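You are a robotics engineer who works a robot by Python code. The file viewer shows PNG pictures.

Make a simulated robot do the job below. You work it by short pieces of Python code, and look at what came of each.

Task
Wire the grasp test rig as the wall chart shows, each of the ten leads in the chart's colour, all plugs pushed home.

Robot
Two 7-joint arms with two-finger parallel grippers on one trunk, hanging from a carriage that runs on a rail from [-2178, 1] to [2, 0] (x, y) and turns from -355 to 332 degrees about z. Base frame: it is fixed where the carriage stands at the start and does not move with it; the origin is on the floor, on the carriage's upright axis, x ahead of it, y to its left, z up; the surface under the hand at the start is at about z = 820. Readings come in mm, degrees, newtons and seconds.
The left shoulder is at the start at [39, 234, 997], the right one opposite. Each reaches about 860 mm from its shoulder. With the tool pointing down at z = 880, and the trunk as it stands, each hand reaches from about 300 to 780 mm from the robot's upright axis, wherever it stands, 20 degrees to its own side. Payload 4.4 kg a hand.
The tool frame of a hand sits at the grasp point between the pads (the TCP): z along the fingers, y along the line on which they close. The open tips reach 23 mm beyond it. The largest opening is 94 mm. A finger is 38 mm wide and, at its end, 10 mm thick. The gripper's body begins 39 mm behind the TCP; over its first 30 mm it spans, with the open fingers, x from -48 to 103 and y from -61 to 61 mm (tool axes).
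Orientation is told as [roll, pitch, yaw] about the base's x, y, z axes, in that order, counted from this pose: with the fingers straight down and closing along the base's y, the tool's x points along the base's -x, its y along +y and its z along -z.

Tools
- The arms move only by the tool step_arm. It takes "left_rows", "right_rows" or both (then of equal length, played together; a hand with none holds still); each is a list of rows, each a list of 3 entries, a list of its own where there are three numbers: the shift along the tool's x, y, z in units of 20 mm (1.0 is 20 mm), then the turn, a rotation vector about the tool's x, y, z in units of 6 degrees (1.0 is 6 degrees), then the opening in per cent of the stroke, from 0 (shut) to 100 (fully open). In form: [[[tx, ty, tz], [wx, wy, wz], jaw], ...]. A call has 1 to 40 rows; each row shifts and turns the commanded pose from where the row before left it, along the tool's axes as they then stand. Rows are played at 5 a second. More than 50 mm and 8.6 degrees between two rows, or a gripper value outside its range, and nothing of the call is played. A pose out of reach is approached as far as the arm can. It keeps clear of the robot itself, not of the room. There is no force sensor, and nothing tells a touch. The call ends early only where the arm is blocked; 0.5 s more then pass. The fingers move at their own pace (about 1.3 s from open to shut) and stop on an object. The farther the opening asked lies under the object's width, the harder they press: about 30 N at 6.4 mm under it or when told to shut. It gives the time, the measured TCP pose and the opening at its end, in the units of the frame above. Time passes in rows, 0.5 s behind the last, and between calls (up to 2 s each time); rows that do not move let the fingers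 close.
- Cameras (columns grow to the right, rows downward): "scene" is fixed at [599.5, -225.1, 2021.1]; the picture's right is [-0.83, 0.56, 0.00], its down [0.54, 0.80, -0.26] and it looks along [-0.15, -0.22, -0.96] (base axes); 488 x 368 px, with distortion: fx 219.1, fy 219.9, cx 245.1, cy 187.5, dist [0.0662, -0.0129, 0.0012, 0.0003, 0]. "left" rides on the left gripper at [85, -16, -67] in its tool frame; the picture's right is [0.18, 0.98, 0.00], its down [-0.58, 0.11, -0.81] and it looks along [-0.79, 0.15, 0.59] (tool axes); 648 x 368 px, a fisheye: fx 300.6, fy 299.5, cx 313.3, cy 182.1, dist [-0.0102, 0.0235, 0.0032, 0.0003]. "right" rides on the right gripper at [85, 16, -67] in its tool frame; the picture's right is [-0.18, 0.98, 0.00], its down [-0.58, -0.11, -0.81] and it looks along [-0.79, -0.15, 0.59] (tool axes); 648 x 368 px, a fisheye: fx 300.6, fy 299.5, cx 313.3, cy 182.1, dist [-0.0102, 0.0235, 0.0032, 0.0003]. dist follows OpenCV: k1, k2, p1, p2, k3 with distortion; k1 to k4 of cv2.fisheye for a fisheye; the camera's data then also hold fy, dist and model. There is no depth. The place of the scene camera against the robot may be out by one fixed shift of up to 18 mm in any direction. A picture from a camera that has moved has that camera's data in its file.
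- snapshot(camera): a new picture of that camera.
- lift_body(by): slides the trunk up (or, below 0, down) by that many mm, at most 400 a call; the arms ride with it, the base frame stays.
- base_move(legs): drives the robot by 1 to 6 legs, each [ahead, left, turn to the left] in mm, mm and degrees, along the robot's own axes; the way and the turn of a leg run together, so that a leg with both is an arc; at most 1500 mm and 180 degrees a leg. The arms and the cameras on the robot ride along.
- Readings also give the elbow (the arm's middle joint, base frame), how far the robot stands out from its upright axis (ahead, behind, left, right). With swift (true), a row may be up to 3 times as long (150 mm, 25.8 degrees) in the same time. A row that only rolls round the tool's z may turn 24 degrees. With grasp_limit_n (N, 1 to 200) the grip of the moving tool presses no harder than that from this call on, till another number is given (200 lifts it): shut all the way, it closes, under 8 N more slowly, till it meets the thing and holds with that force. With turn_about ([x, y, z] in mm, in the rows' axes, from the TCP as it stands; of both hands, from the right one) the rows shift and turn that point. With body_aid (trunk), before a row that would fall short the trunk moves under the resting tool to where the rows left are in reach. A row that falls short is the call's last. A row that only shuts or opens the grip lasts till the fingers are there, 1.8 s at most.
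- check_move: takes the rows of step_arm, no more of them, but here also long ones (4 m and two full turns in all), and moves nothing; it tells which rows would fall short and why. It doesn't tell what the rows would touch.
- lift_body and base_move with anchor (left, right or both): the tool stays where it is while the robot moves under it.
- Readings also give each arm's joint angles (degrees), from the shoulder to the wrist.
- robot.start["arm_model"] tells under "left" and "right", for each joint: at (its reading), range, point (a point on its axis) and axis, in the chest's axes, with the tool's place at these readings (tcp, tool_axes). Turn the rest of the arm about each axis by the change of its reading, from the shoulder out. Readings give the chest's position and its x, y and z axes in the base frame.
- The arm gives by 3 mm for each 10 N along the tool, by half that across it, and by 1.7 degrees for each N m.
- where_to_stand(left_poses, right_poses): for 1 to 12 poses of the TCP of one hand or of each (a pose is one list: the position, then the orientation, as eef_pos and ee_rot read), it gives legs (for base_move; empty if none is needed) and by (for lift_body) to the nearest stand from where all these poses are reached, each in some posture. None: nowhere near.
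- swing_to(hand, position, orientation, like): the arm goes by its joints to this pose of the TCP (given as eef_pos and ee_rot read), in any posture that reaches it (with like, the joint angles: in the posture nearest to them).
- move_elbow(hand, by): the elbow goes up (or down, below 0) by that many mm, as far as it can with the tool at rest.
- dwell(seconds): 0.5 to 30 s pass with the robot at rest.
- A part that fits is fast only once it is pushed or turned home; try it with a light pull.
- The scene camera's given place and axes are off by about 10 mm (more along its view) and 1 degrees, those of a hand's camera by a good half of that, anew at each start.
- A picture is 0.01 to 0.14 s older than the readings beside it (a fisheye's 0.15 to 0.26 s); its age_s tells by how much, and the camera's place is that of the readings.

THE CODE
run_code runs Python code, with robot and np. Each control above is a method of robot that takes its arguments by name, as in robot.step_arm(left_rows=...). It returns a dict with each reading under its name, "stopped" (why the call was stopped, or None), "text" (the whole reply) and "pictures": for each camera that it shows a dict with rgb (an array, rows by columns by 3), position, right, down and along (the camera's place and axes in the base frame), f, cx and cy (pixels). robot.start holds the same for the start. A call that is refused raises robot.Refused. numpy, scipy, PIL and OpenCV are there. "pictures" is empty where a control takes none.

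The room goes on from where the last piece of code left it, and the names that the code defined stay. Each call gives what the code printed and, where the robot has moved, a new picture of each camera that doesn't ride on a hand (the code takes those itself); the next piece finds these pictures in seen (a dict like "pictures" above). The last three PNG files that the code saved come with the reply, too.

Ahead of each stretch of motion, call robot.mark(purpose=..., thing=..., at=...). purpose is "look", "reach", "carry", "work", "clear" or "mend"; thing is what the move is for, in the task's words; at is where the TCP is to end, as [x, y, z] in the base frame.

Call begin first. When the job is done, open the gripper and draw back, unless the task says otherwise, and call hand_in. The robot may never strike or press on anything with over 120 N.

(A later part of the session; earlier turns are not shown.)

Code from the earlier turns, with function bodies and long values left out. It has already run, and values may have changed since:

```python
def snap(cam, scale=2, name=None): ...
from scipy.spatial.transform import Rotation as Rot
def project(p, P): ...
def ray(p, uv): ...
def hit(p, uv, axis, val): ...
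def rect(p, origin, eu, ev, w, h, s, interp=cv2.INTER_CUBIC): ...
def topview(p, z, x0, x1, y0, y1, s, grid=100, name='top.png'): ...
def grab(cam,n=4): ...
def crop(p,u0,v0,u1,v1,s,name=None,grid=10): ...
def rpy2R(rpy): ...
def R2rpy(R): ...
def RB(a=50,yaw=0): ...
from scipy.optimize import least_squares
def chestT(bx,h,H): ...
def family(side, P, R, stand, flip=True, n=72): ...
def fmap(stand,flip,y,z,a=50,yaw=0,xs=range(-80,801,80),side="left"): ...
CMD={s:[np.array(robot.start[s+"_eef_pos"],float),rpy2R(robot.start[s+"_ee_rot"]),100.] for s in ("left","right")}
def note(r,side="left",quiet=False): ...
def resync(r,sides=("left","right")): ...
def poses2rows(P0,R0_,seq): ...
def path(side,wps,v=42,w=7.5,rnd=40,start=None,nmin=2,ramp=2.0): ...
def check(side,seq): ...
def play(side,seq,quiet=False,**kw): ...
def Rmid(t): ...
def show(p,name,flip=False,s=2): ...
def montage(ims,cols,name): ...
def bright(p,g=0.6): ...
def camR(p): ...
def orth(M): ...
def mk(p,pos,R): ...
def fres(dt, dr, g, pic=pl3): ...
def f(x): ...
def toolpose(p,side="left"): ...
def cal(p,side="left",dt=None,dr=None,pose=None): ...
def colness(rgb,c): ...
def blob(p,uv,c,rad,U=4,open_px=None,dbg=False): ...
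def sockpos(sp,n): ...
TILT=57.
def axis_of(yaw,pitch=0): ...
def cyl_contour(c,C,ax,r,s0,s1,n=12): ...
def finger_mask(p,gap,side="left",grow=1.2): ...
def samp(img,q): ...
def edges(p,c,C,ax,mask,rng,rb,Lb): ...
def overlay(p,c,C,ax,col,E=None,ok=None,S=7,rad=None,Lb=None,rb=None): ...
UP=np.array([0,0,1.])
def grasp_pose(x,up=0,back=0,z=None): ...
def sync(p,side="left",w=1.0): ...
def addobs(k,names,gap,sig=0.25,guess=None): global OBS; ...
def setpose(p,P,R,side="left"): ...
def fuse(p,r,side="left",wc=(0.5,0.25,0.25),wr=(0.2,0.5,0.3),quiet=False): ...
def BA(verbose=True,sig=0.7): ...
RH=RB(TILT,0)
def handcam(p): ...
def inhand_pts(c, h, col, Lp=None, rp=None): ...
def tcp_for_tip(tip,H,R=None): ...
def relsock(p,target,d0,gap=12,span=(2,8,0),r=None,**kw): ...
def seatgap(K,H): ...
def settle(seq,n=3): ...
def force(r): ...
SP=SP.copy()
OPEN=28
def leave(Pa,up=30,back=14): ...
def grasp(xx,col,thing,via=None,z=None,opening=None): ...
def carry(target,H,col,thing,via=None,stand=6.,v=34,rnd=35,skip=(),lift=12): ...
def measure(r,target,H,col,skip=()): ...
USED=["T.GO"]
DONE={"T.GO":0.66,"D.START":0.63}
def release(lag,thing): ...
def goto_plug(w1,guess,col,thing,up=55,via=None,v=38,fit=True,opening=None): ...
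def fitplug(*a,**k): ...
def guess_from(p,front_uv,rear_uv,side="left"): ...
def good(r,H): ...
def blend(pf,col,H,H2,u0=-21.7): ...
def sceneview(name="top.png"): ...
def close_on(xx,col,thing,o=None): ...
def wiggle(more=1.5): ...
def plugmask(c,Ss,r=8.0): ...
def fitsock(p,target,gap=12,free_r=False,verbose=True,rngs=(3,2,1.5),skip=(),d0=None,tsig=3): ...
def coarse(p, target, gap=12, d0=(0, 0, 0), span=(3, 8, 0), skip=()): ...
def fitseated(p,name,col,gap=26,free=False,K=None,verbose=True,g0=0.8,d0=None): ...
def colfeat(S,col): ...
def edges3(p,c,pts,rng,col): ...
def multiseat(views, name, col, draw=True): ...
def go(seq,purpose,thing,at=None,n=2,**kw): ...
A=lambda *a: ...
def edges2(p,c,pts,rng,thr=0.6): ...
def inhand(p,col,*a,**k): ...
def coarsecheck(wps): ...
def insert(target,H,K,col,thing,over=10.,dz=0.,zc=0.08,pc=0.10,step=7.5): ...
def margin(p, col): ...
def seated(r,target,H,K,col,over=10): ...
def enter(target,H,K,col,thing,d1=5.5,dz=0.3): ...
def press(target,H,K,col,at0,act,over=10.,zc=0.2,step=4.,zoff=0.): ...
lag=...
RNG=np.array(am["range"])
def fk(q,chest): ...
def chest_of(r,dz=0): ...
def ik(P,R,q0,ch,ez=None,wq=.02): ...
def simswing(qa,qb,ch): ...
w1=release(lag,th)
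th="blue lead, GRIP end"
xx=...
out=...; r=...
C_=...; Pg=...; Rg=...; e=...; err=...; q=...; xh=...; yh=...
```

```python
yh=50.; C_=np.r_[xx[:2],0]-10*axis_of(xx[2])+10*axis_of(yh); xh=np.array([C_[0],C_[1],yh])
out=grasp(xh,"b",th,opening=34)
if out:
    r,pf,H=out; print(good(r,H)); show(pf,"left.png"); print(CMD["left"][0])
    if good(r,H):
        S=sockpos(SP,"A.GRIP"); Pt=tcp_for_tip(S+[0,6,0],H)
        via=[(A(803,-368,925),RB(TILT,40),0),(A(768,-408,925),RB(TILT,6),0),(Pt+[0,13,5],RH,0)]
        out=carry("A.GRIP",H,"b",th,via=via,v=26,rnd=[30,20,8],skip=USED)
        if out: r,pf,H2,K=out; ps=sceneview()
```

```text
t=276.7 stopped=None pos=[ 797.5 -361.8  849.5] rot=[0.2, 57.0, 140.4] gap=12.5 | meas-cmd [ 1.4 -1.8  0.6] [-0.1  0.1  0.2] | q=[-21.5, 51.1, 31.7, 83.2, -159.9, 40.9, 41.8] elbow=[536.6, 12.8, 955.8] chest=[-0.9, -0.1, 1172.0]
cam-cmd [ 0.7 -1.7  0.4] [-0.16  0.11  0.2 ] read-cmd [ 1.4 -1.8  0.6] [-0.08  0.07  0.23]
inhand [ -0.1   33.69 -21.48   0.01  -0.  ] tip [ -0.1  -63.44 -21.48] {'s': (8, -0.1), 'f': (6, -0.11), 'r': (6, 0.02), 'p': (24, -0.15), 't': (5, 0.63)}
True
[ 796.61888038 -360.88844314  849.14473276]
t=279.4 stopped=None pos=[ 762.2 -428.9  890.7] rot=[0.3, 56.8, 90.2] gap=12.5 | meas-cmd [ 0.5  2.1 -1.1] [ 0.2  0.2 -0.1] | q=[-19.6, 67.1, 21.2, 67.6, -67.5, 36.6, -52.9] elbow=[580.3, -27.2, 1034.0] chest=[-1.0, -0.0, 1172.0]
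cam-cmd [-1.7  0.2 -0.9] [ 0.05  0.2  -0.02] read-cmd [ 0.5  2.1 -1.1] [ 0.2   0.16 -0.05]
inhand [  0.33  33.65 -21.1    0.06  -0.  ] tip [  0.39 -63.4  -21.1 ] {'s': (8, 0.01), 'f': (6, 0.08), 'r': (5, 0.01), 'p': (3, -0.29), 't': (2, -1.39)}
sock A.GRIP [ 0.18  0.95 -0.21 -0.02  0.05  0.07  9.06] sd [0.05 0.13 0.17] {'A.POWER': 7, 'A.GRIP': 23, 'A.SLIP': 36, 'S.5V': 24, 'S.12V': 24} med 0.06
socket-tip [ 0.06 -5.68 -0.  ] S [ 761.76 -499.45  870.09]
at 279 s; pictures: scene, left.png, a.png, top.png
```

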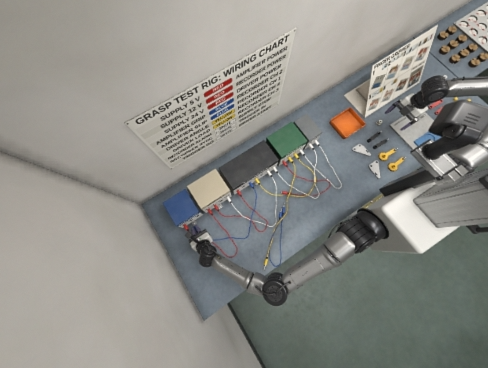

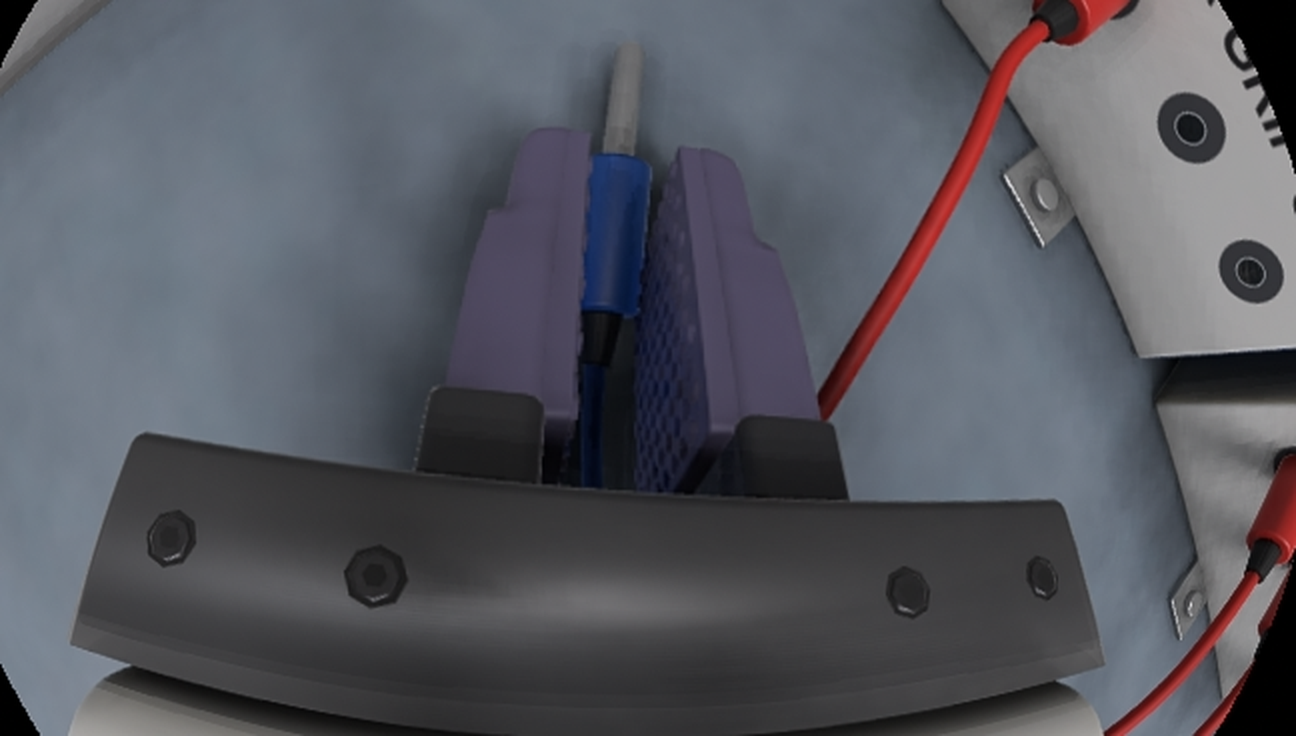

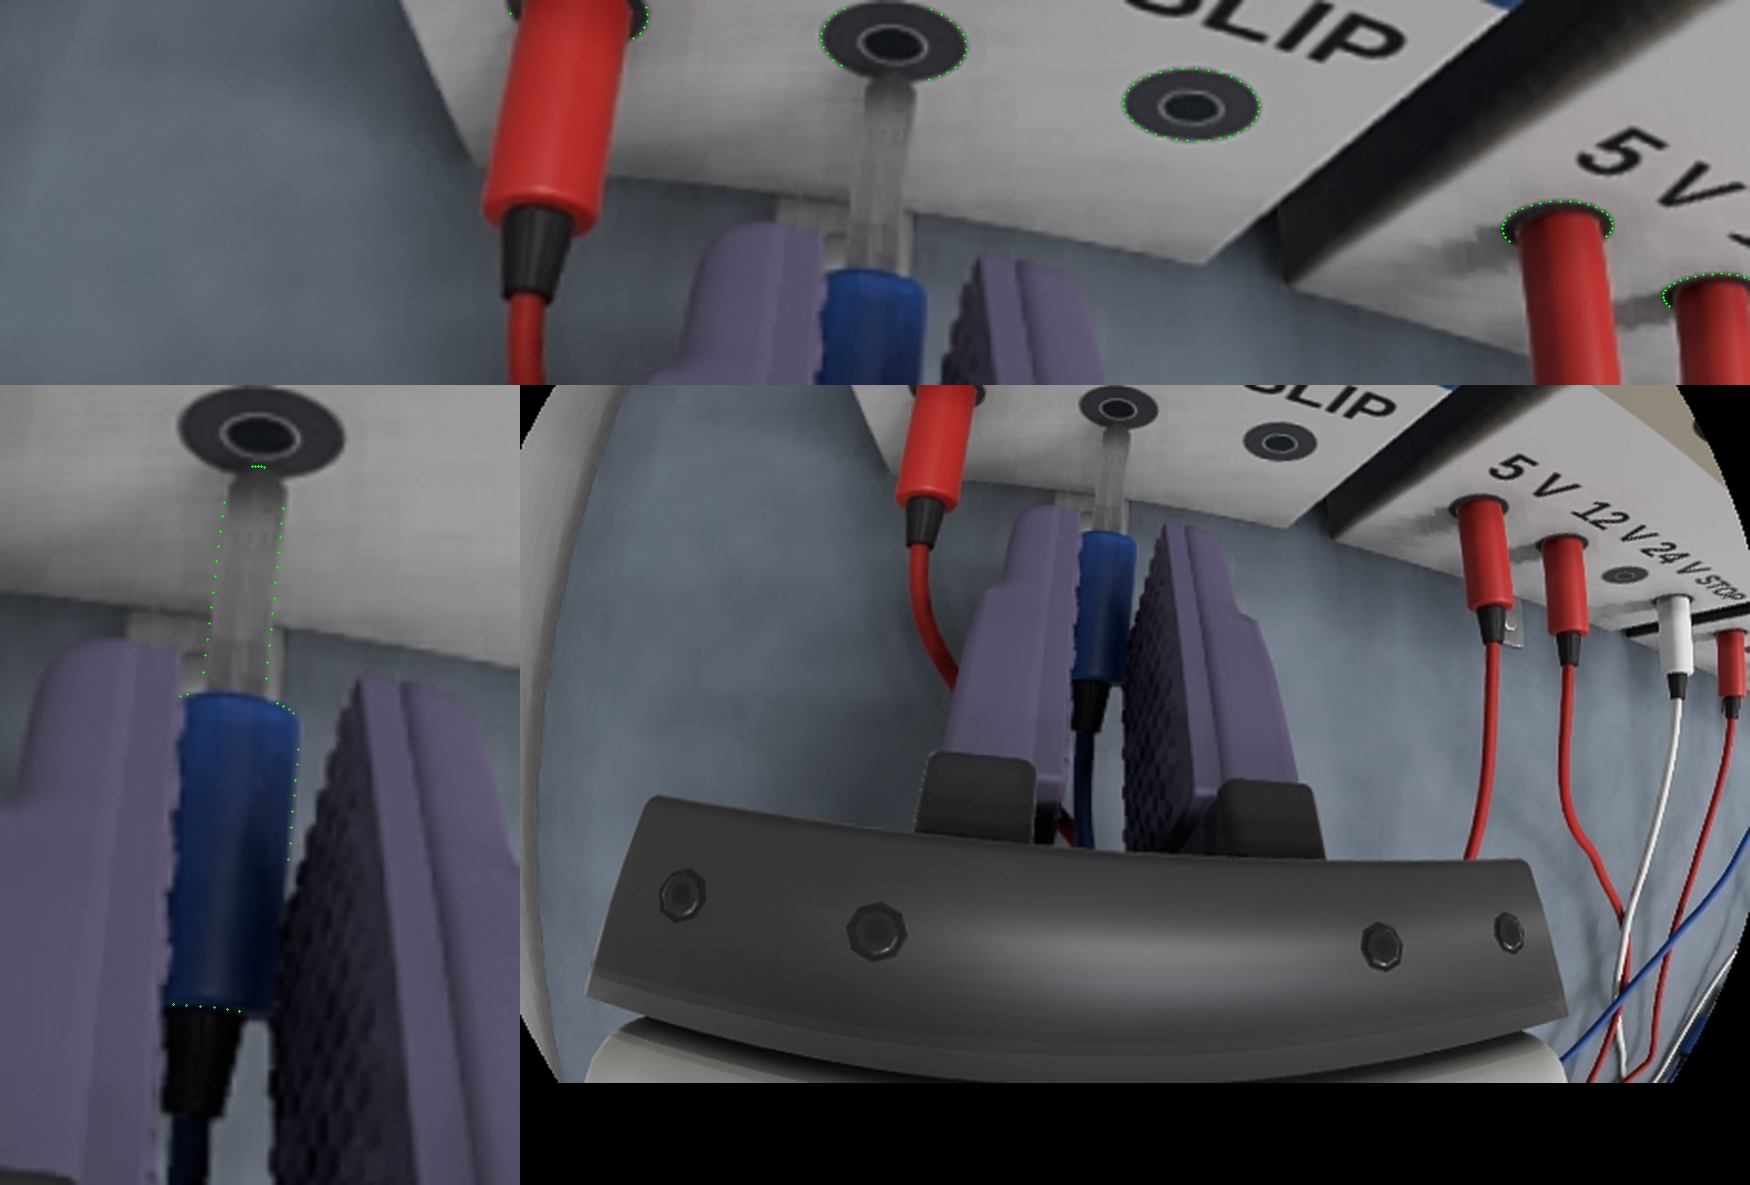

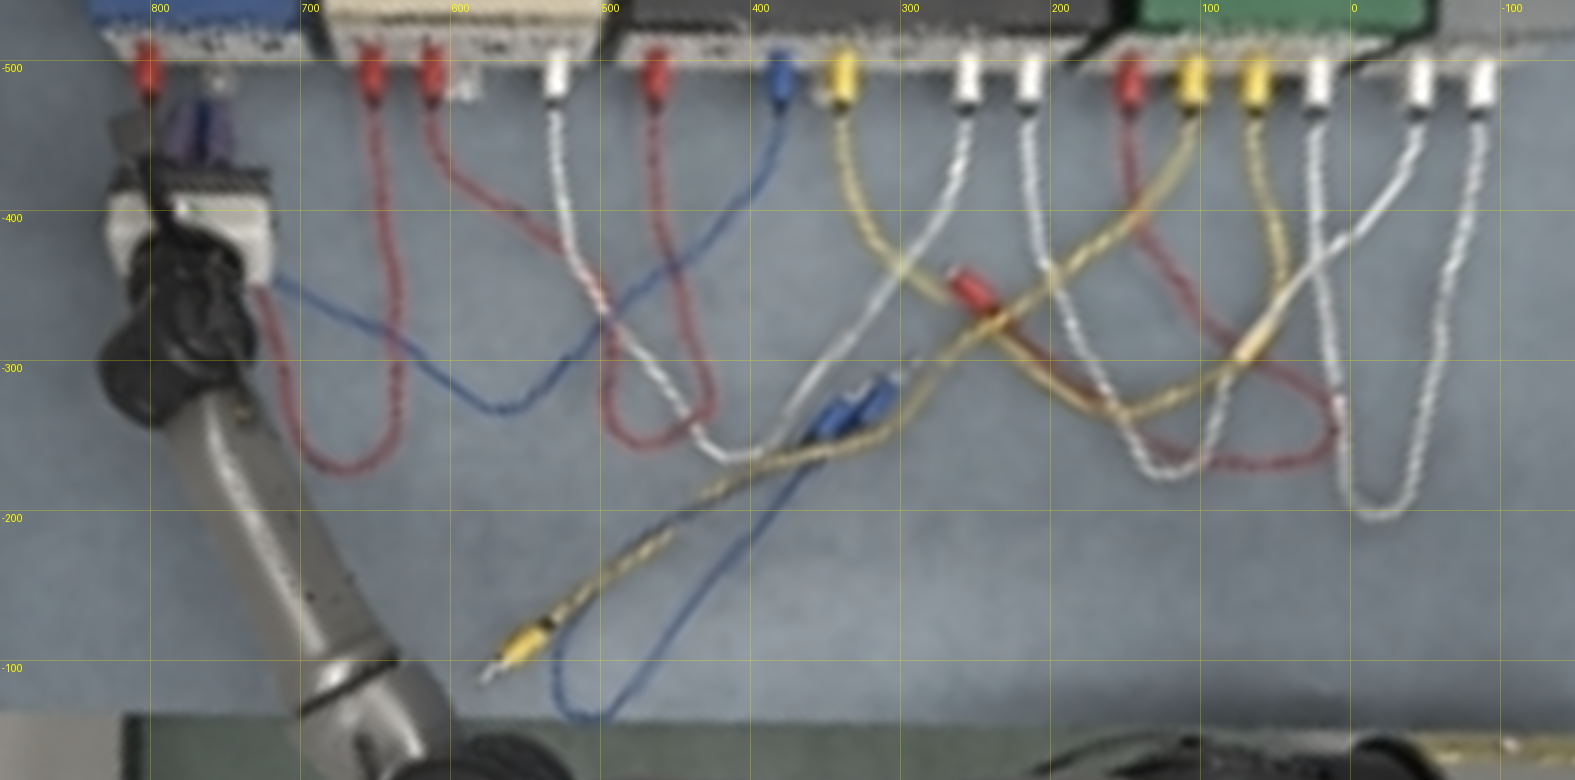

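```python
H2=blend(pf,"b",H,H2,u0=-21.85); H2["tip"][0]=0.2
out=insert("A.GRIP",H2,K,"b",th,zc=0.14,dz=0.2)
if out: r,lag,gap,H3=out; ps=sceneview()
```

```text
inhand [  0.27  33.73 -21.47   0.06   0.01] tip [  0.33 -63.48 -21.47] {'s': (8, 0.04), 'f': (6, -0.08), 'r': (5, -0.06), 'p': (3, -0.17)}
t=281.7 stopped=None pos=[ 762.6 -466.3  892.2] rot=[-0.4, 56.8, 89.4] gap=12.5 | meas-cmd [ 1.   9.4 -1. ] [ 1.2 -0.2 -0.3] | q=[-3.3, 67.9, 7.5, 61.3, -69.2, 37.4, -52.9] elbow=[579.0, -68.4, 1030.9] chest=[-1.6, 1.0, 1171.6]
sock A.GRIP [-0.34 -8.92  1.56 -0.03  0.05 -0.06  9.05] sd [0.07 0.08 0.17] {'A.POWER': 24, 'A.GRIP': 13, 'A.SLIP': 34, 'S.5V': 24, 'S.12V': 25} med 0.07
inhand [  0.44  33.07 -19.98  -0.16] front edge, ring margin px [77.2  2.7]
trunk [0.172 0.008 0.023] hand minus command [ 0.53  9.88 -1.77] FACE minus socket [0.6  0.62 1.18]
hand z moved -0.37
at 282 s; pictures: scene, a.png, top.png
```

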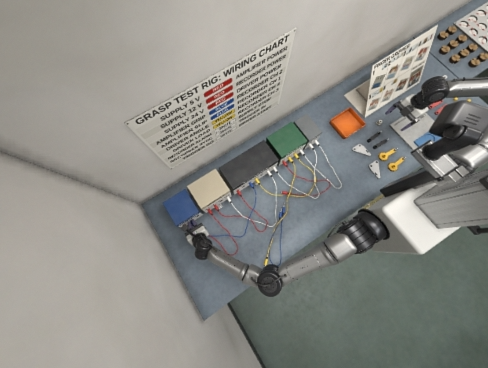

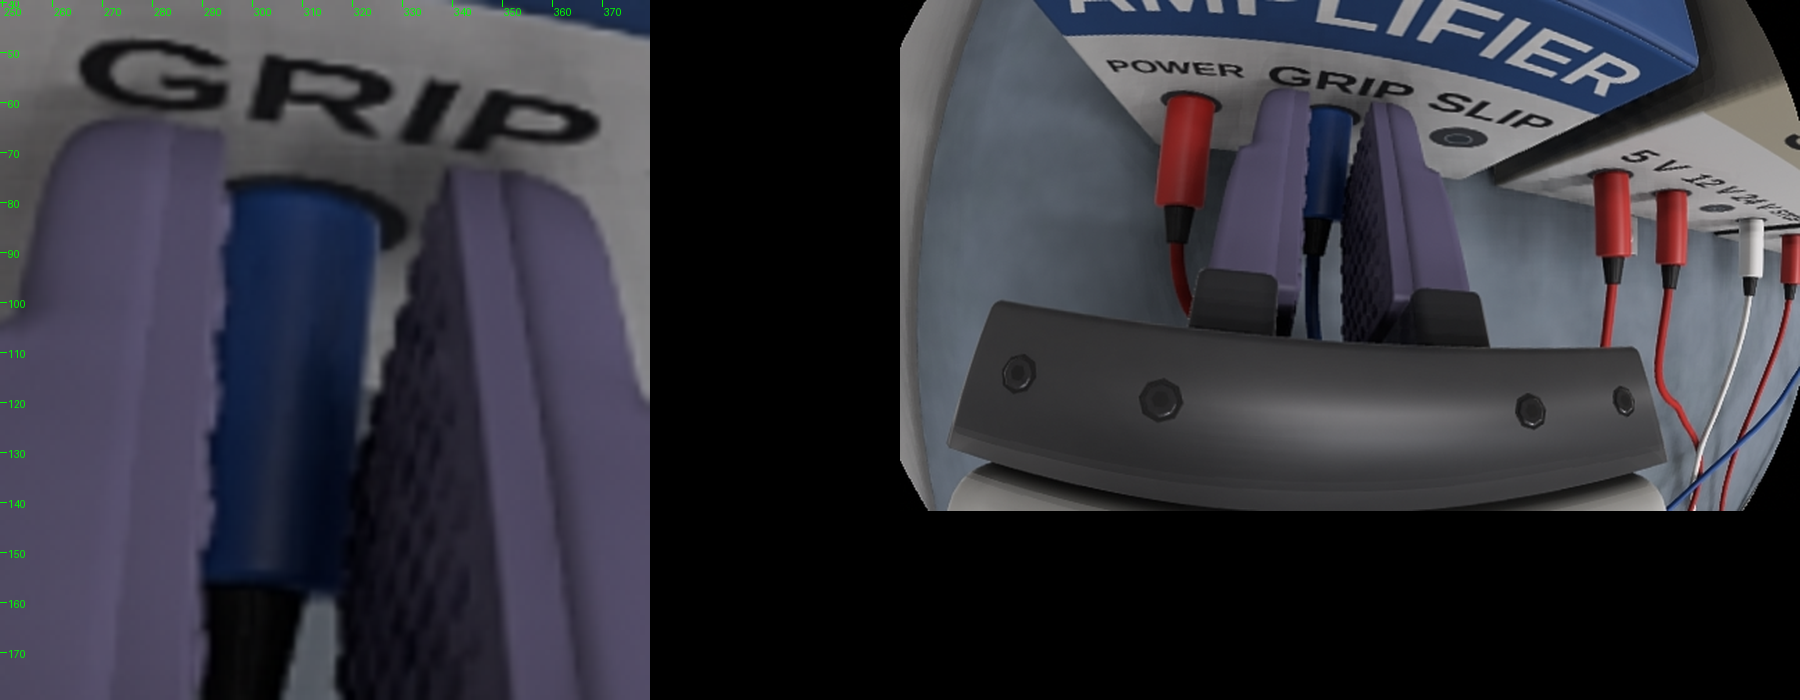

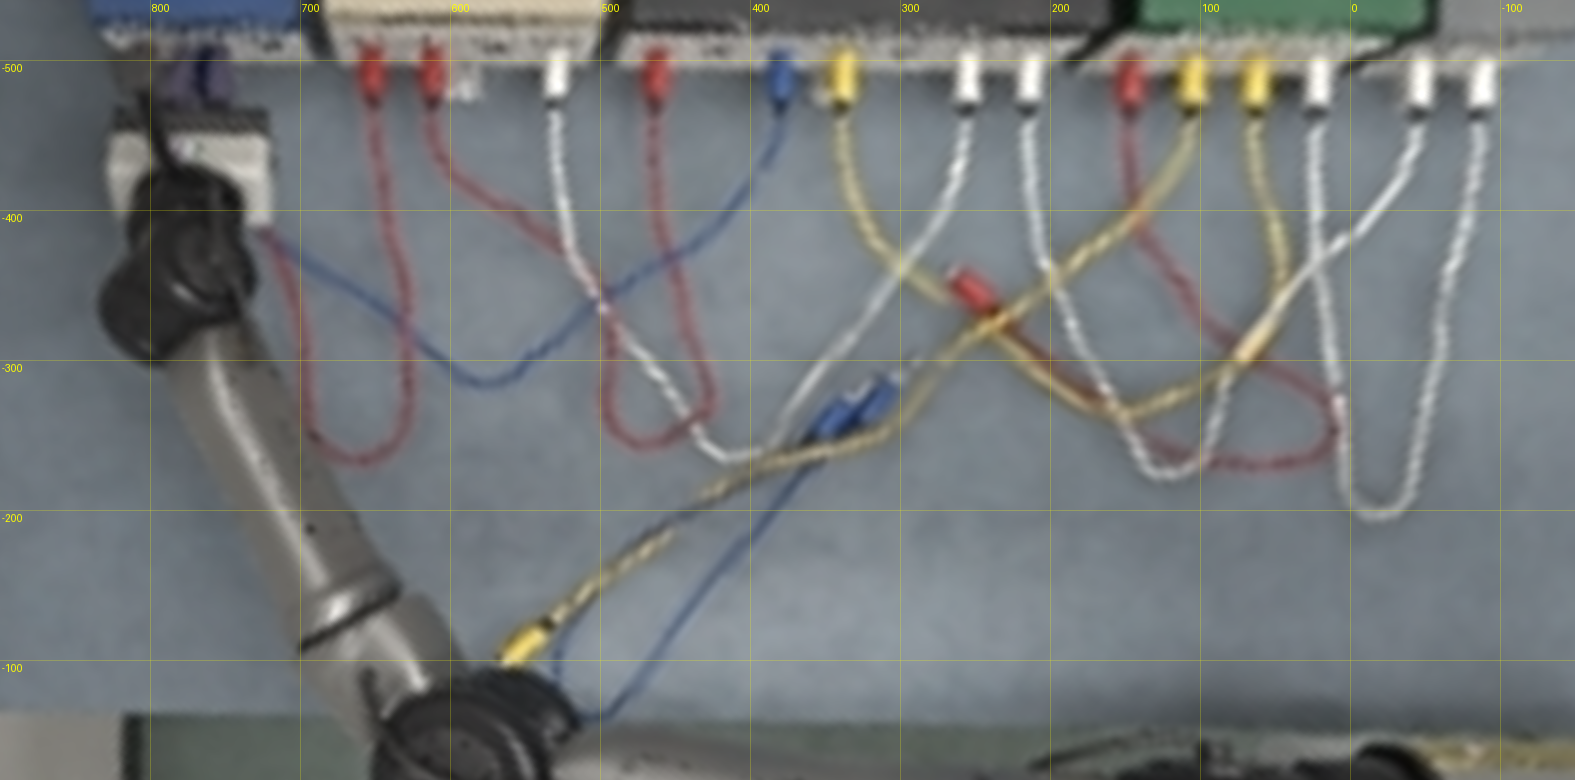

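```python
import inspect
sceneview()
pr=grab("right"); show(pr,"right.png")
```

```text
at 282 s; pictures: top.png, right.png
```

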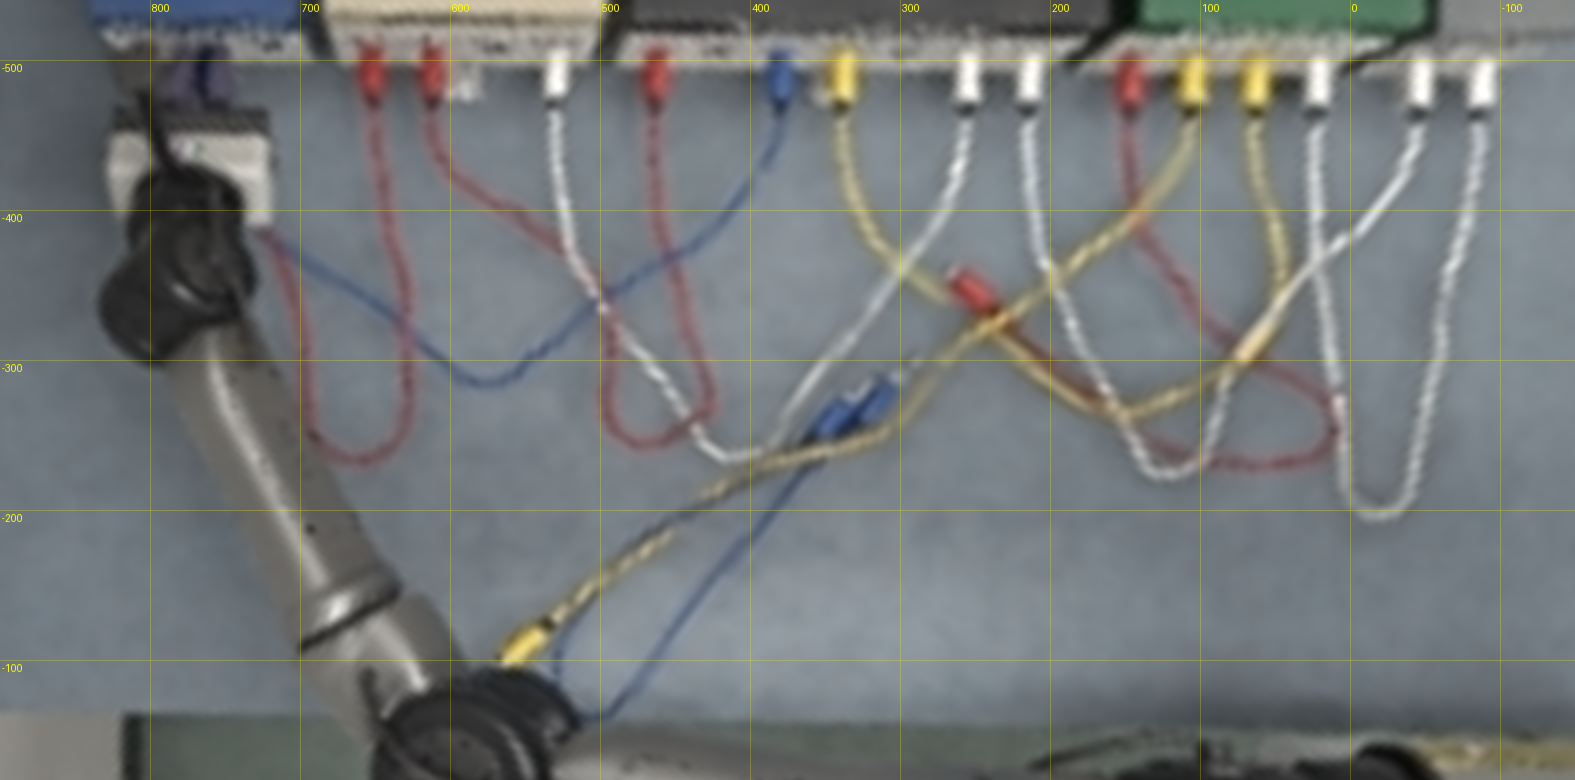

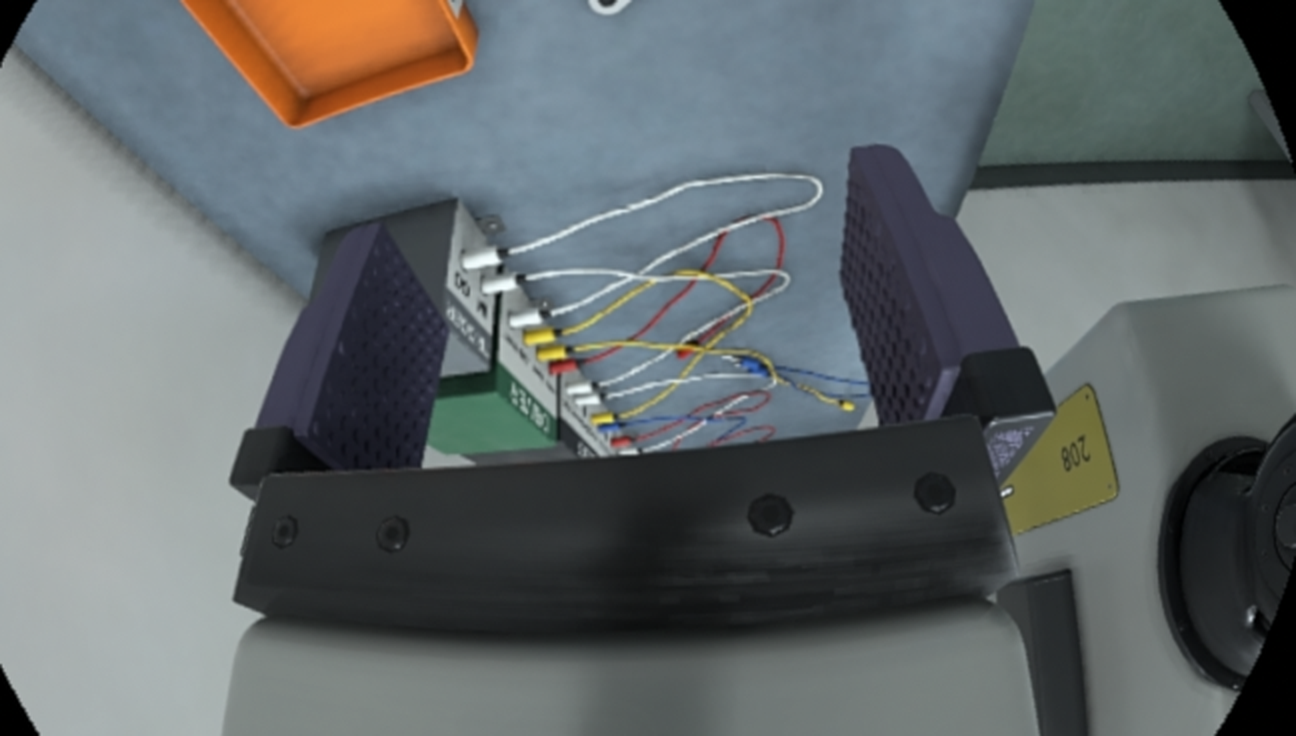

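```python
USED.append("A.GRIP"); DONE["A.GRIP"]=gap[1]
w1=release(lag,th)
seq=path("left",[w1,(w1[0]+A(-25,45,30),RH,OPEN)],v=[24,34],rnd=20)
r=go(seq,"clear",th,n=0)
p=grab("left"); show(p,"left.png")
print(r["left_joints"] if "left_joints" in r else [k for k in r.keys()])
```

```text
t=284.5 stopped=None pos=[ 737.1 -406.2  950.8] rot=[-0.7, 56.8, 89.2] gap=26.6 | meas-cmd [ 0.   0.1 -0.6] [ 0.2 -0.4 -0.2] | q=[-40.5, 67.3, 42.8, 82.2, -75.6, 37.2, -38.8] elbow=[589.0, 18.7, 1061.0] chest=[-1.4, -0.6, 1172.0]
['stopped', 'text', 'time_s', 'left_eef_pos', 'left_ee_rot', 'left_finger_gap', 'left_joint angles', 'left_elbow', 'right_eef_pos', 'right_ee_rot', 'right_finger_gap', 'right_joint angles', 'right_elbow', "left joints allow a turn about the tool's z of", 'trunk travel left (down, up)', 'robot x, y, heading', 'stands out', 'chest position', 'chest axes', 'pictures']
at 284 s; pictures: scene, left.png
```

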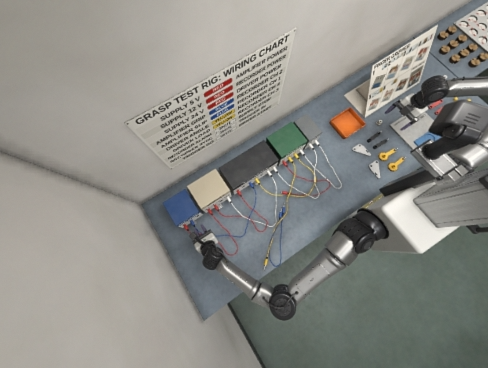

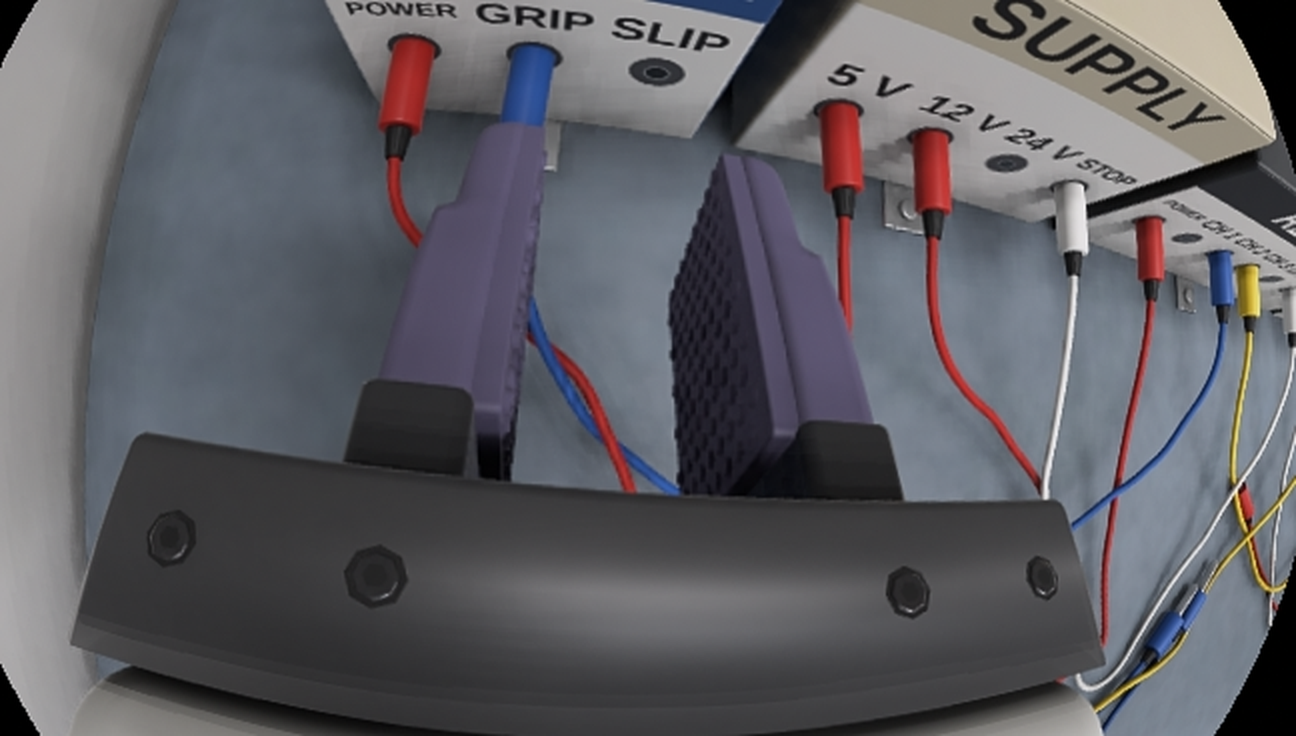

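```python
robot.mark(purpose="reach",thing="second blue lead",at=[462.,-92.,843.])
r=robot.lift_body(by=150); resync(r); note(r,"left",False)
ch=chest_of(r); q=np.array(r["left_joint angles"])
for P,t,y in [((600,-280,1040),48,-20),((490,-180,970),40,-35),((470,-120,920),15,-35),((462,-92,843),0,-35),((600,-100,900),0,-60),((700,-110,900),0,-70)]:
    q,el,e=ik(A(*P),RB(t,y),q,ch); print(P,t,y,q.round(),el.round(),round(e,2))
print(coarsecheck([(A(490,-180,970),RB(40,-35),20),(A(462,-92,900),RB(0,-35),20),(A(462,-92,843),RB(0,-35),20),(A(462,-92,900),RB(0,-35),0),(A(720,-110,900),RB(0,-70),0)]))
sceneview()
```

```text
t=286.8 stopped=None pos=[ 736.4 -405.9 1101.7] rot=[-0.6, 56.8, 89.2] gap=26.6 | meas-cmd [0. 0. 0.] [0. 0. 0.] | q=[-40.6, 67.3, 43.1, 82.4, -75.8, 37.4, -38.6] elbow=[587.5, 21.0, 1210.4] chest=[-1.6, 0.6, 1320.8]
(600, -280, 1040) 48 -20 [-59.  49.  53. 109. -79.  48. -49.] [ 533.  139. 1187.] 0.0
(490, -180, 970) 40 -35 [-66.  36.  45. 123. -88.  52. -60.] [ 475.  211. 1183.] 0.0
(470, -120, 920) 15 -35 [ -66.   33.   38.  129. -121.   64.  -41.] [ 455.  224. 1175.] 0.01
(462, -92, 843) 0 -35 [ -59.   32.   24.  123. -141.   71.  -35.] [ 443.  208. 1135.] 0.0
(600, -100, 900) 0 -60 [ -66.   43.   42.  110. -119.   69.  -73.] [ 505.  184. 1194.] 0.01
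(700, -110, 900) 0 -70 [ -62.   51.   44.   90. -109.   68.  -97.] [ 537.  140. 1196.] 0.01
(7, 'every row is in reach')
at 287 s; pictures: scene, top.png
```

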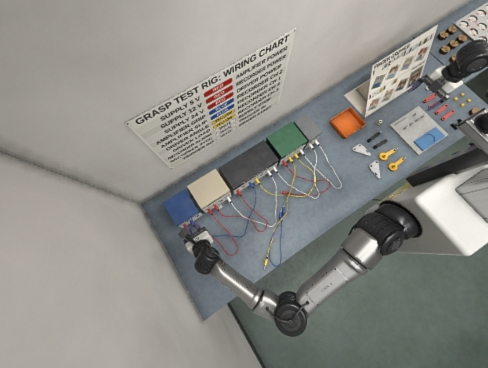

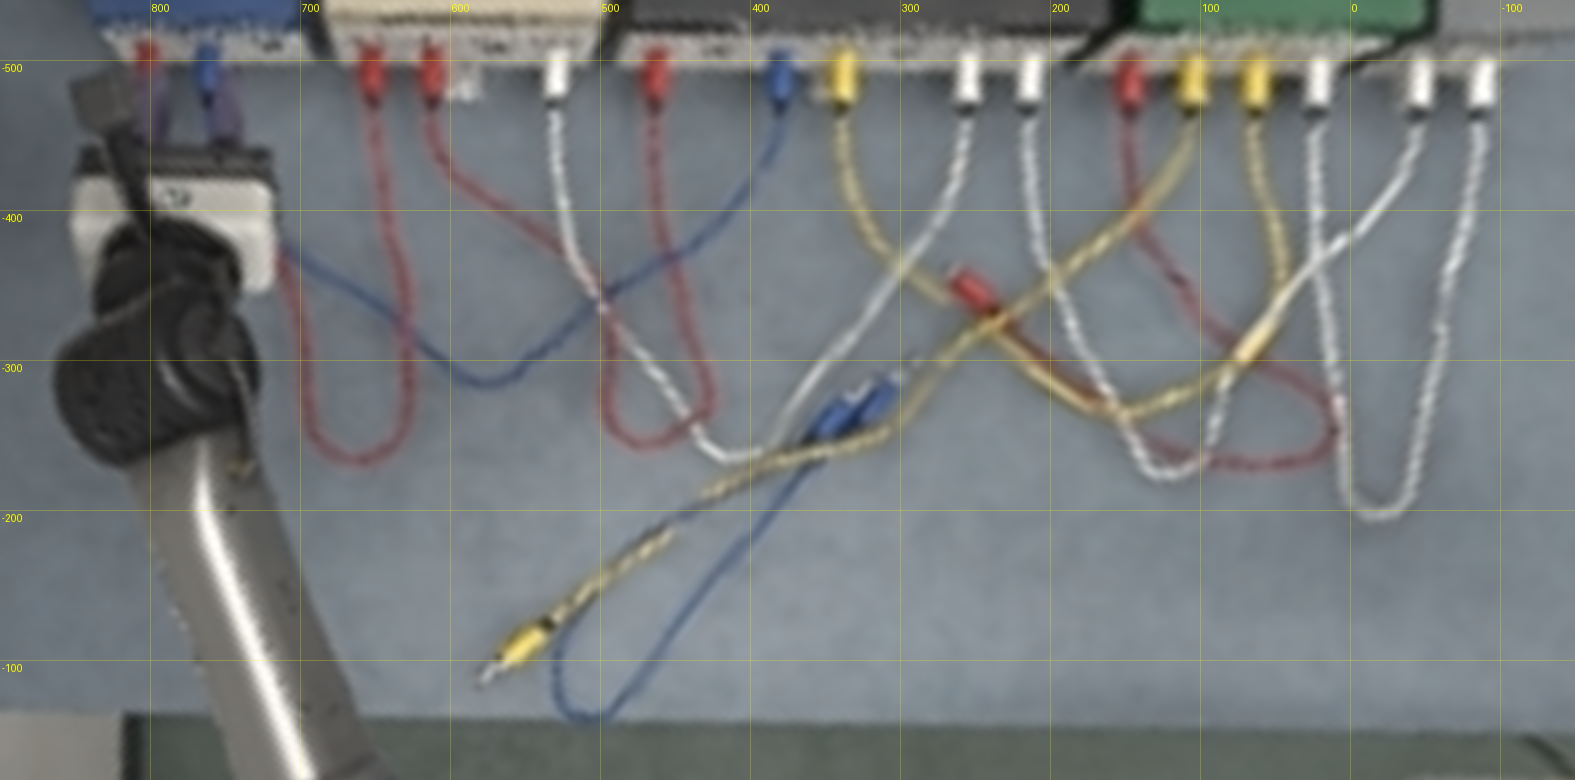

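```python
print(RNG)
import itertools
q0=np.array(r["left_joint angles"])
def flip(q): 
    q=q.copy(); q[4]=q[4]+180 if q[4]<0 else q[4]-180; q[5]=-q[5]; q[6]=q[6]+180 if q[6]<0 else q[6]-180; return q
poses=[("look",(490,-180,970),40,-35),("pinch",(462,-92,843),0,-35),("drag",(700,-110,900),0,-70),("blueg",(430,-130,851),57,-70),("CH1",(431,-476,893),57,0),("SLIP",(721,-476,893),57,0),("yel",(552,-108,851),57,133),("yel90",(552,-108,851),57,90),("CH4",(311,-476,893),57,0),("rC1",(253,-351,851),57,45),("24V",(576,-476,893),57,0)]
for nm,P,t,y in poses:
    for qq in (np.array([-60,36,45,120,-88,52,-60.]),np.array([-30,36,0,110,0,-30,-150.]),np.array([-30,36,0,110,0,-30,150.]),np.array([-30,36,0,110,0,-30,0.])):
        q,el,e=ik(A(*P),RB(t,y),qq,ch); print(nm,q.round(),el.round(),round(e,2))
    print()
```

```text
[[ -66.  170.]
 [ -23.  147.]
 [-147.  147.]
 [   2.  144.]
 [-164.  164.]
 [-115.  115.]
 [-172.  172.]]
look [-64.  35.  46. 123. -89.  54. -60.] [ 467.  212. 1173.] 0.0
look [ -66.   61.   17.  124.   33.  -20. -172.] [ 566.  101. 1223.] 116.33
look [-56.  29.  48. 123.  87. -64. 120.] [ 434.  210. 1127.] 0.02
look [-66.  36.  45. 123. -88.  52. -60.] [ 475.  211. 1183.] 0.01

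pinch [ -58.   30.   25.  123. -141.   72.  -37.] [ 433.  210. 1127.] 0.01
pinch [ -54.   92.  -28.  123.   15.  -32. -135.] [ 607.  -57. 1296.] 0.01
pinch [-65.  44.  18. 123.  40. -61. 158.] [ 502.  180. 1182.] 0.01
pinch [ -19.  -13.   62.  123.   11. -102.   85.] [179.  67. 965.] 0.01

drag [ -66.   53.   43.   90. -106.   63.  -96.] [ 547.  135. 1216.] 0.01
drag [ -33.  105.  -57.   90.    4.   12. -155.] [ 600. -100. 1373.] 0.01
drag [-57.  47.  45.  90.  67. -72.  81.] [ 524.  143. 1172.] 0.02
drag [ -25.   28.   62.   90.   36. -101.   58.] [ 434.   77. 1027.] 0.01

blueg [ -49.   30.   28.   99.  -75.   77. -111.] [ 436.  178. 1094.] 0.01
blueg [ -61.   74.   -8.   99.  -11.   41. -153.] [ 592.   35. 1242.] 0.01
blueg [  57.   82. -147.   99.   32.   45.  172.] [ 601.  -86. 1263.] 0.83
blueg [-48.  29.  30.  99. 103. -80.  69.] [ 427.  178. 1086.] 0.01

CH1 [  -4.    7.   27.  101. -145.   50.  -32.] [292. -46. 950.] 0.01
CH1 [ -10.   44.   -8.  101.   16.  -29. -150.] [ 488.  -25. 1046.] 0.0
CH1 [-10.  24.  11. 101.  32. -38. 172.] [389. -16. 980.] 0.0
CH1 [  7.  65. -45. 101. -16. -29. -93.] [ 561.  -89. 1145.] 0.02

SLIP [ 10.  42.  24.  48. -95.  46. -69.] [ 493. -120. 1062.] 0.03
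SLIP [ 15.  65. -39.  48. -15.  24. -96.] [ 562. -114. 1156.] 0.04
SLIP [ 14.  37.  37.  48.  71. -53. 109.] [ 471. -140. 1048.] 0.03
SLIP [  8.  59. -16.  48. -46.  28. -80.] [ 547. -103. 1126.] 0.04

yel [  64.    1.  142.  107. -128.    1.  -96.] [ 253. -368. 1137.] 0.02
yel [-19.   0.  39. 107. -45. -97. -88.] [255.  59. 960.] 0.01
yel [ 64.  -0. 141. 107.  -7.  -1. 145.] [ 248. -366. 1133.] 0.01
yel [ -34.   57.  -12.  107.   22. -112.  -20.] [ 544.   48. 1131.] 0.01

yel90 [ -37.   -1.   34.  115.  -37.  -61. -102.] [ 243.  162. 1005.] 0.02
yel90 [ -33.   -6.   39.  115.  -37.  -57. -109.] [213. 143. 994.] 0.01
yel90 [ 30. -23. 113. 115.  13. -32. 141.] [ 111. -206. 1005.] 0.04
yel90 [-48.  60. -15. 115. -11. -94. -36.] [ 555.   78. 1170.] 0.01

CH4 [  -3.  -12.   25.  109. -160.   51.  -35.] [167. -48. 951.] 0.02
CH4 [  -8.   27.  -10.  109.    2.  -41. -152.] [399. -25. 984.] 0.0
CH4 [ -9.   6.   8. 109.  14. -45. 172.] [275. -17. 948.] 0.0
CH4 [  10.   53.  -48.  109.  -15.  -45. -103.] [ 517. -107. 1084.] 0.01

rC1 [ -24.  -23.   25.  109. -164.   15.  -17.] [ 99.  73. 989.] 121.64
rC1 [ -22.   -7.   -6.  112.  -58.  -57. -116.] [182.  70. 965.] 0.01
rC1 [-21. -23.  24. 113.   1. -25. 172.] [ 99.  61. 985.] 110.63
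rC1 [ -8.  27. -40. 112. -42. -90. -89.] [382. -21. 977.] 0.01

24V [  -4.   29.   25.   83. -120.   42.  -39.] [427. -50. 999.] 0.01
24V [  -4.   65.  -24.   83.   25.   -5. -138.] [ 567.  -61. 1151.] 0.02
24V [ -8.  38.  15.  83.  64. -32. 150.] [ 470.  -34. 1030.] 0.02
24V [  5.  71. -41.  83. -42.  -7. -63.] [ 579.  -80. 1180.] 0.02
at 287 s; pictures: none, as the robot has not moved
```

```python
PL,RL=A(492,-150,965),RB(35,-30)
for ez in (1230,1270,1300,1330):
    q,el,e=ik(PL,RL,np.array([-54,92,-28,123,15,5,-135.]),ch,ez=ez); print(ez,q.round(),el.round(),round(e,2))
q1,el,e=ik(PL,RL,np.array([-54,92,-28,123,15,5,-135.]),ch,ez=1300)
for s in np.linspace(0,1,7):
    P,R,pts=fk(q0+(q1-q0)*s,ch); print(round(s,2),P.round(),R[:,2].round(2),"elbow",pts[3].round(),"wrist",pts[5].round())
print(Rot.from_matrix(RL).as_euler("xyz",degrees=True)); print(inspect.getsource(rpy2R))
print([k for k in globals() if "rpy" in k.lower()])
```

```text
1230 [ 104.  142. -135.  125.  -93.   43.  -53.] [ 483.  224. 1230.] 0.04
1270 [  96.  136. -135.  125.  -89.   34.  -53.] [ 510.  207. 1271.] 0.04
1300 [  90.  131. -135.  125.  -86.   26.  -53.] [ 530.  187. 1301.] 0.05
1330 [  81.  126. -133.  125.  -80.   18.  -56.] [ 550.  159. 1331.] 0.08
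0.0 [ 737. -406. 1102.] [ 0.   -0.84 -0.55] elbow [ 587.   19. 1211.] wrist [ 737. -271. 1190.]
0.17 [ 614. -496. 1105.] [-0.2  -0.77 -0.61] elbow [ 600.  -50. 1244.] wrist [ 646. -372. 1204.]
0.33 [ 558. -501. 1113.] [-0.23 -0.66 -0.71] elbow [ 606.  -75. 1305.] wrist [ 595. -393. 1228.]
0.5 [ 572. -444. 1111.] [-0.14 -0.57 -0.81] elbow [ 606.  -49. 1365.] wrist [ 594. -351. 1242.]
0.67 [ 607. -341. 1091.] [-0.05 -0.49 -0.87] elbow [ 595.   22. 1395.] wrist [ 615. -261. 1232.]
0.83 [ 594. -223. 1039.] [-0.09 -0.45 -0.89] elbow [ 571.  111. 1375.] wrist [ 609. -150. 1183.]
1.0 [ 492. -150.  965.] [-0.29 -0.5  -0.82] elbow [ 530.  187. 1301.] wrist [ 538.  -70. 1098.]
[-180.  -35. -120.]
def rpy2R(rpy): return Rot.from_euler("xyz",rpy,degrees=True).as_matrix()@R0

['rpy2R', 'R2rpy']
at 287 s; pictures: none, as the robot has not moved
```

```python
def family(P,R,ch,n=40,seed=0,j1max=40):
    rg=np.random.default_rng(seed); out=[]
    for j3 in (-70,-55,-40,-25,-10,5,20,35):
        for b in ([0,-30,-140],[-60,40,-80],[-120,40,-30]):
            qq=np.array([-40,60,j3,110,*b],float)
            def f(x):
                q=np.r_[x[:2],j3,x[2:]]; Pq,Rq,_=fk(q,ch); return np.r_[Pq-P,np.degrees(Rot.from_matrix(Rq@R.T).as_rotvec())*5]
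            idx=[0,1,3,4,5,6]
            s=least_squares(f,qq[idx],bounds=(RNG[idx,0],RNG[idx,1]))
            if s.cost<.5:
                q=np.r_[s.x[:2],j3,s.x[2:]]
                if not any(np.abs(q-o).max()<3 for o in out): out.append(q)
    return out
for P,t,y in [((500,-190,960),25,-25),((500,-150,940),15,-30),((462,-92,900),0,-35),((462,-92,843),0,-35),((700,-110,900),0,-70)]:
    print(P,t,y)
    for q in family(A(*P),RB(t,y),ch): print("  ",q.round(),fk(q,ch)[2][3].round())
```

```text
(500, -190, 960) 25 -25
   [ -6. 110. -70. 126. -56. -14. -53.] [ 594.  -66. 1421.]
   [-30. 115. -55. 126. -67. -24. -36.] [ 582. -128. 1430.]
(500, -150, 940) 15 -30
   [-10. 109. -70. 127. -21. -13. -92.] [ 596.  -71. 1412.]
   [-32. 113. -55. 127. -48. -19. -61.] [ 586. -126. 1417.]
(462, -92, 900) 0 -35
   [ -12.  100.  -70.  131.   15.  -32. -133.] [ 606.  -63. 1354.]
   [ -30.  102.  -55.  131.    9.  -31. -126.] [ 604.  -86. 1357.]
   [ -49.  106.  -40.  131.   -1.  -31. -112.] [ 597. -124. 1358.]
   [ -57.   24.   35.  131. -138.   85.  -42.] [ 401.  225. 1116.]
(462, -92, 843) 0 -35
   [ -11.   91.  -70.  123.   16.  -33. -138.] [ 607.  -50. 1295.]
   [ -11.   91.  -70.  123. -164.   33.   42.] [ 607.  -50. 1295.]
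   [ -27.   91.  -55.  123.   16.  -33. -137.] [ 607.  -52. 1295.]
   [ -27.   91.  -55.  123. -164.   33.   42.] [ 607.  -52. 1295.]
   [ -42.   91.  -40.  123.   15.  -33. -136.] [ 607.  -54. 1296.]
   [ -57.   92.  -25.  123.   14.  -32. -135.] [ 607.  -59. 1296.]
   [ -63.   40.   20.  123. -140.   64.  -26.] [ 484.  191. 1167.]
   [ -47.   13.   35.  123. -147.   86.  -55.] [ 334.  205. 1056.]
(700, -110, 900) 0 -70
   [ -13.  103.  -70.   90.  -28.   14. -128.] [ 604.  -68. 1372.]
   [ -36.  106.  -55.   90.   10.   13. -160.] [ 599. -105. 1373.]
at 287 s; pictures: none, as the robot has not moved
```

```python
PL,RL=A(500,-185,955),RB(22,-28)
fam=family(PL,RL,ch)
for q1 in fam:
    print("to",q1.round())
    for s in np.linspace(0,1,9):
        P,R,pts=fk(q0+(q1-q0)*s,ch); print("  ",round(s,2),P.round(),R[:,2].round(2),R[:,0].round(2),"elbow",pts[3].round(),"wrist",pts[5].round())
print(R2rpy(RL))
```

```text
to [ -5. 110. -70. 126. -43. -11. -68.]
   0.0 [ 737. -406. 1102.] [ 0.   -0.84 -0.55] [-0.01 -0.55  0.84] elbow [ 587.   19. 1211.] wrist [ 737. -271. 1190.]
   0.12 [ 658. -451. 1077.] [-0.14 -0.81 -0.57] [-0.14 -0.55  0.82] elbow [ 595.   -9. 1226.] wrist [ 680. -319. 1169.]
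   0.25 [ 587. -467. 1049.] [-0.25 -0.76 -0.6 ] [-0.25 -0.55  0.8 ] elbow [ 600.  -33. 1245.] wrist [ 628. -344. 1146.]
   0.38 [ 531. -457. 1019.] [-0.33 -0.69 -0.64] [-0.33 -0.55  0.77] elbow [ 604.  -52. 1267.] wrist [ 584. -345. 1123.]
   0.5 [ 494. -426.  990.] [-0.37 -0.62 -0.69] [-0.4  -0.57  0.72] elbow [ 606.  -66. 1293.] wrist [ 553. -326. 1103.]
   0.62 [ 476. -380.  966.] [-0.37 -0.54 -0.75] [-0.44 -0.61  0.66] elbow [ 607.  -74. 1322.] wrist [ 536. -292. 1088.]
   0.75 [ 474. -322.  951.] [-0.34 -0.47 -0.82] [-0.47 -0.67  0.58] elbow [ 605.  -77. 1353.] wrist [ 529. -245. 1083.]
   0.88 [ 485. -256.  947.] [-0.27 -0.4  -0.87] [-0.47 -0.74  0.48] elbow [ 601.  -73. 1385.] wrist [ 528. -191. 1089.]
   1.0 [ 500. -185.  955.] [-0.18 -0.33 -0.93] [-0.44 -0.82  0.37] elbow [ 595.  -64. 1418.] wrist [ 528. -131. 1105.]
to [-29. 114. -55. 126. -63. -20. -43.]
   0.0 [ 737. -406. 1102.] [ 0.   -0.84 -0.55] [-0.01 -0.55  0.84] elbow [ 587.   19. 1211.] wrist [ 737. -271. 1190.]
   0.12 [ 667. -447. 1075.] [-0.1  -0.81 -0.58] [-0.13 -0.57  0.81] elbow [ 596.   -7. 1232.] wrist [ 683. -316. 1170.]
   0.25 [ 602. -460. 1043.] [-0.19 -0.76 -0.63] [-0.24 -0.58  0.78] elbow [ 602.  -31. 1254.] wrist [ 632. -337. 1144.]
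   0.38 [ 547. -449. 1008.] [-0.25 -0.69 -0.67] [-0.32 -0.6   0.73] elbow [ 606.  -52. 1279.] wrist [ 588. -337. 1118.]
   0.5 [ 508. -417.  976.] [-0.29 -0.62 -0.73] [-0.38 -0.62  0.68] elbow [ 607.  -72. 1305.] wrist [ 556. -317. 1094.]
   0.62 [ 486. -369.  952.] [-0.31 -0.54 -0.78] [-0.43 -0.66  0.62] elbow [ 605.  -88. 1333.] wrist [ 536. -281. 1078.]
   0.75 [ 480. -311.  938.] [-0.3  -0.47 -0.83] [-0.45 -0.7   0.55] elbow [ 601. -102. 1363.] wrist [ 527. -236. 1074.]
   0.88 [ 486. -248.  939.] [-0.25 -0.39 -0.88] [-0.45 -0.76  0.47] elbow [ 594. -114. 1395.] wrist [ 526. -184. 1082.]
   1.0 [ 500. -185.  955.] [-0.18 -0.33 -0.93] [-0.44 -0.82  0.37] elbow [ 583. -123. 1428.] wrist [ 528. -131. 1105.]
[ 0. 22. 62.]
at 287 s; pictures: none, as the robot has not moved
```

```python
robot.mark(purpose="reach",thing="second blue lead",at=[462.,-92.,843.])
r=robot.swing_to(hand="left",position=[float(v) for v in PL],orientation=[float(v) for v in R2rpy(RL)],like=[float(v) for v in fam[0]])
print(r["text"][:400]); resync(r,("left",)); note(r,"left",False)
pl=grab("left",4); plf=fuse(pl,r); show(pl,"left.png")
topview(cal(plf),824,280,640,-320,-30,4.5,grid=20,name="top.png")
```

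```text
time_s: 290.7
left_eef_pos: [500.4, -184.2, 955.6]
left_ee_rot: [0.0, 22.2, 61.8]
left_finger_gap: 26.6
left_joint angles: [-5.0, 109.7, -70.5, 125.9, -43.9, -10.8, -67.3]
left_elbow: [594.9, -67.1, 1419.6]
right_eef_pos: [-321.0, -326.3, 1241.2]
right_ee_rot: [0.1, -12.0, -0.7]
right_finger_gap: 94.3
right_joint angles: [-15.1, 109.2, 22.0, 136.4, 115.1, -71.5, -40.5]
right_elbow: [-585.3, -97.2,
t=290.7 stopped=None pos=[ 500.4 -184.2  955.6] rot=[0.0, 22.2, 61.8] gap=26.6 | meas-cmd [0. 0. 0.] [0. 0. 0.] | q=[-5.0, 109.7, -70.5, 125.9, -43.9, -10.8, -67.3] elbow=[594.9, -67.1, 1419.6] chest=[-2.0, -0.1, 1320.6]
cam-cmd [-1.3 -0.2  0.8] [0.01 0.01 0.14] read-cmd [0. 0. 0.] [0. 0. 0.]
at 291 s; pictures: scene, left.png, top.png
```

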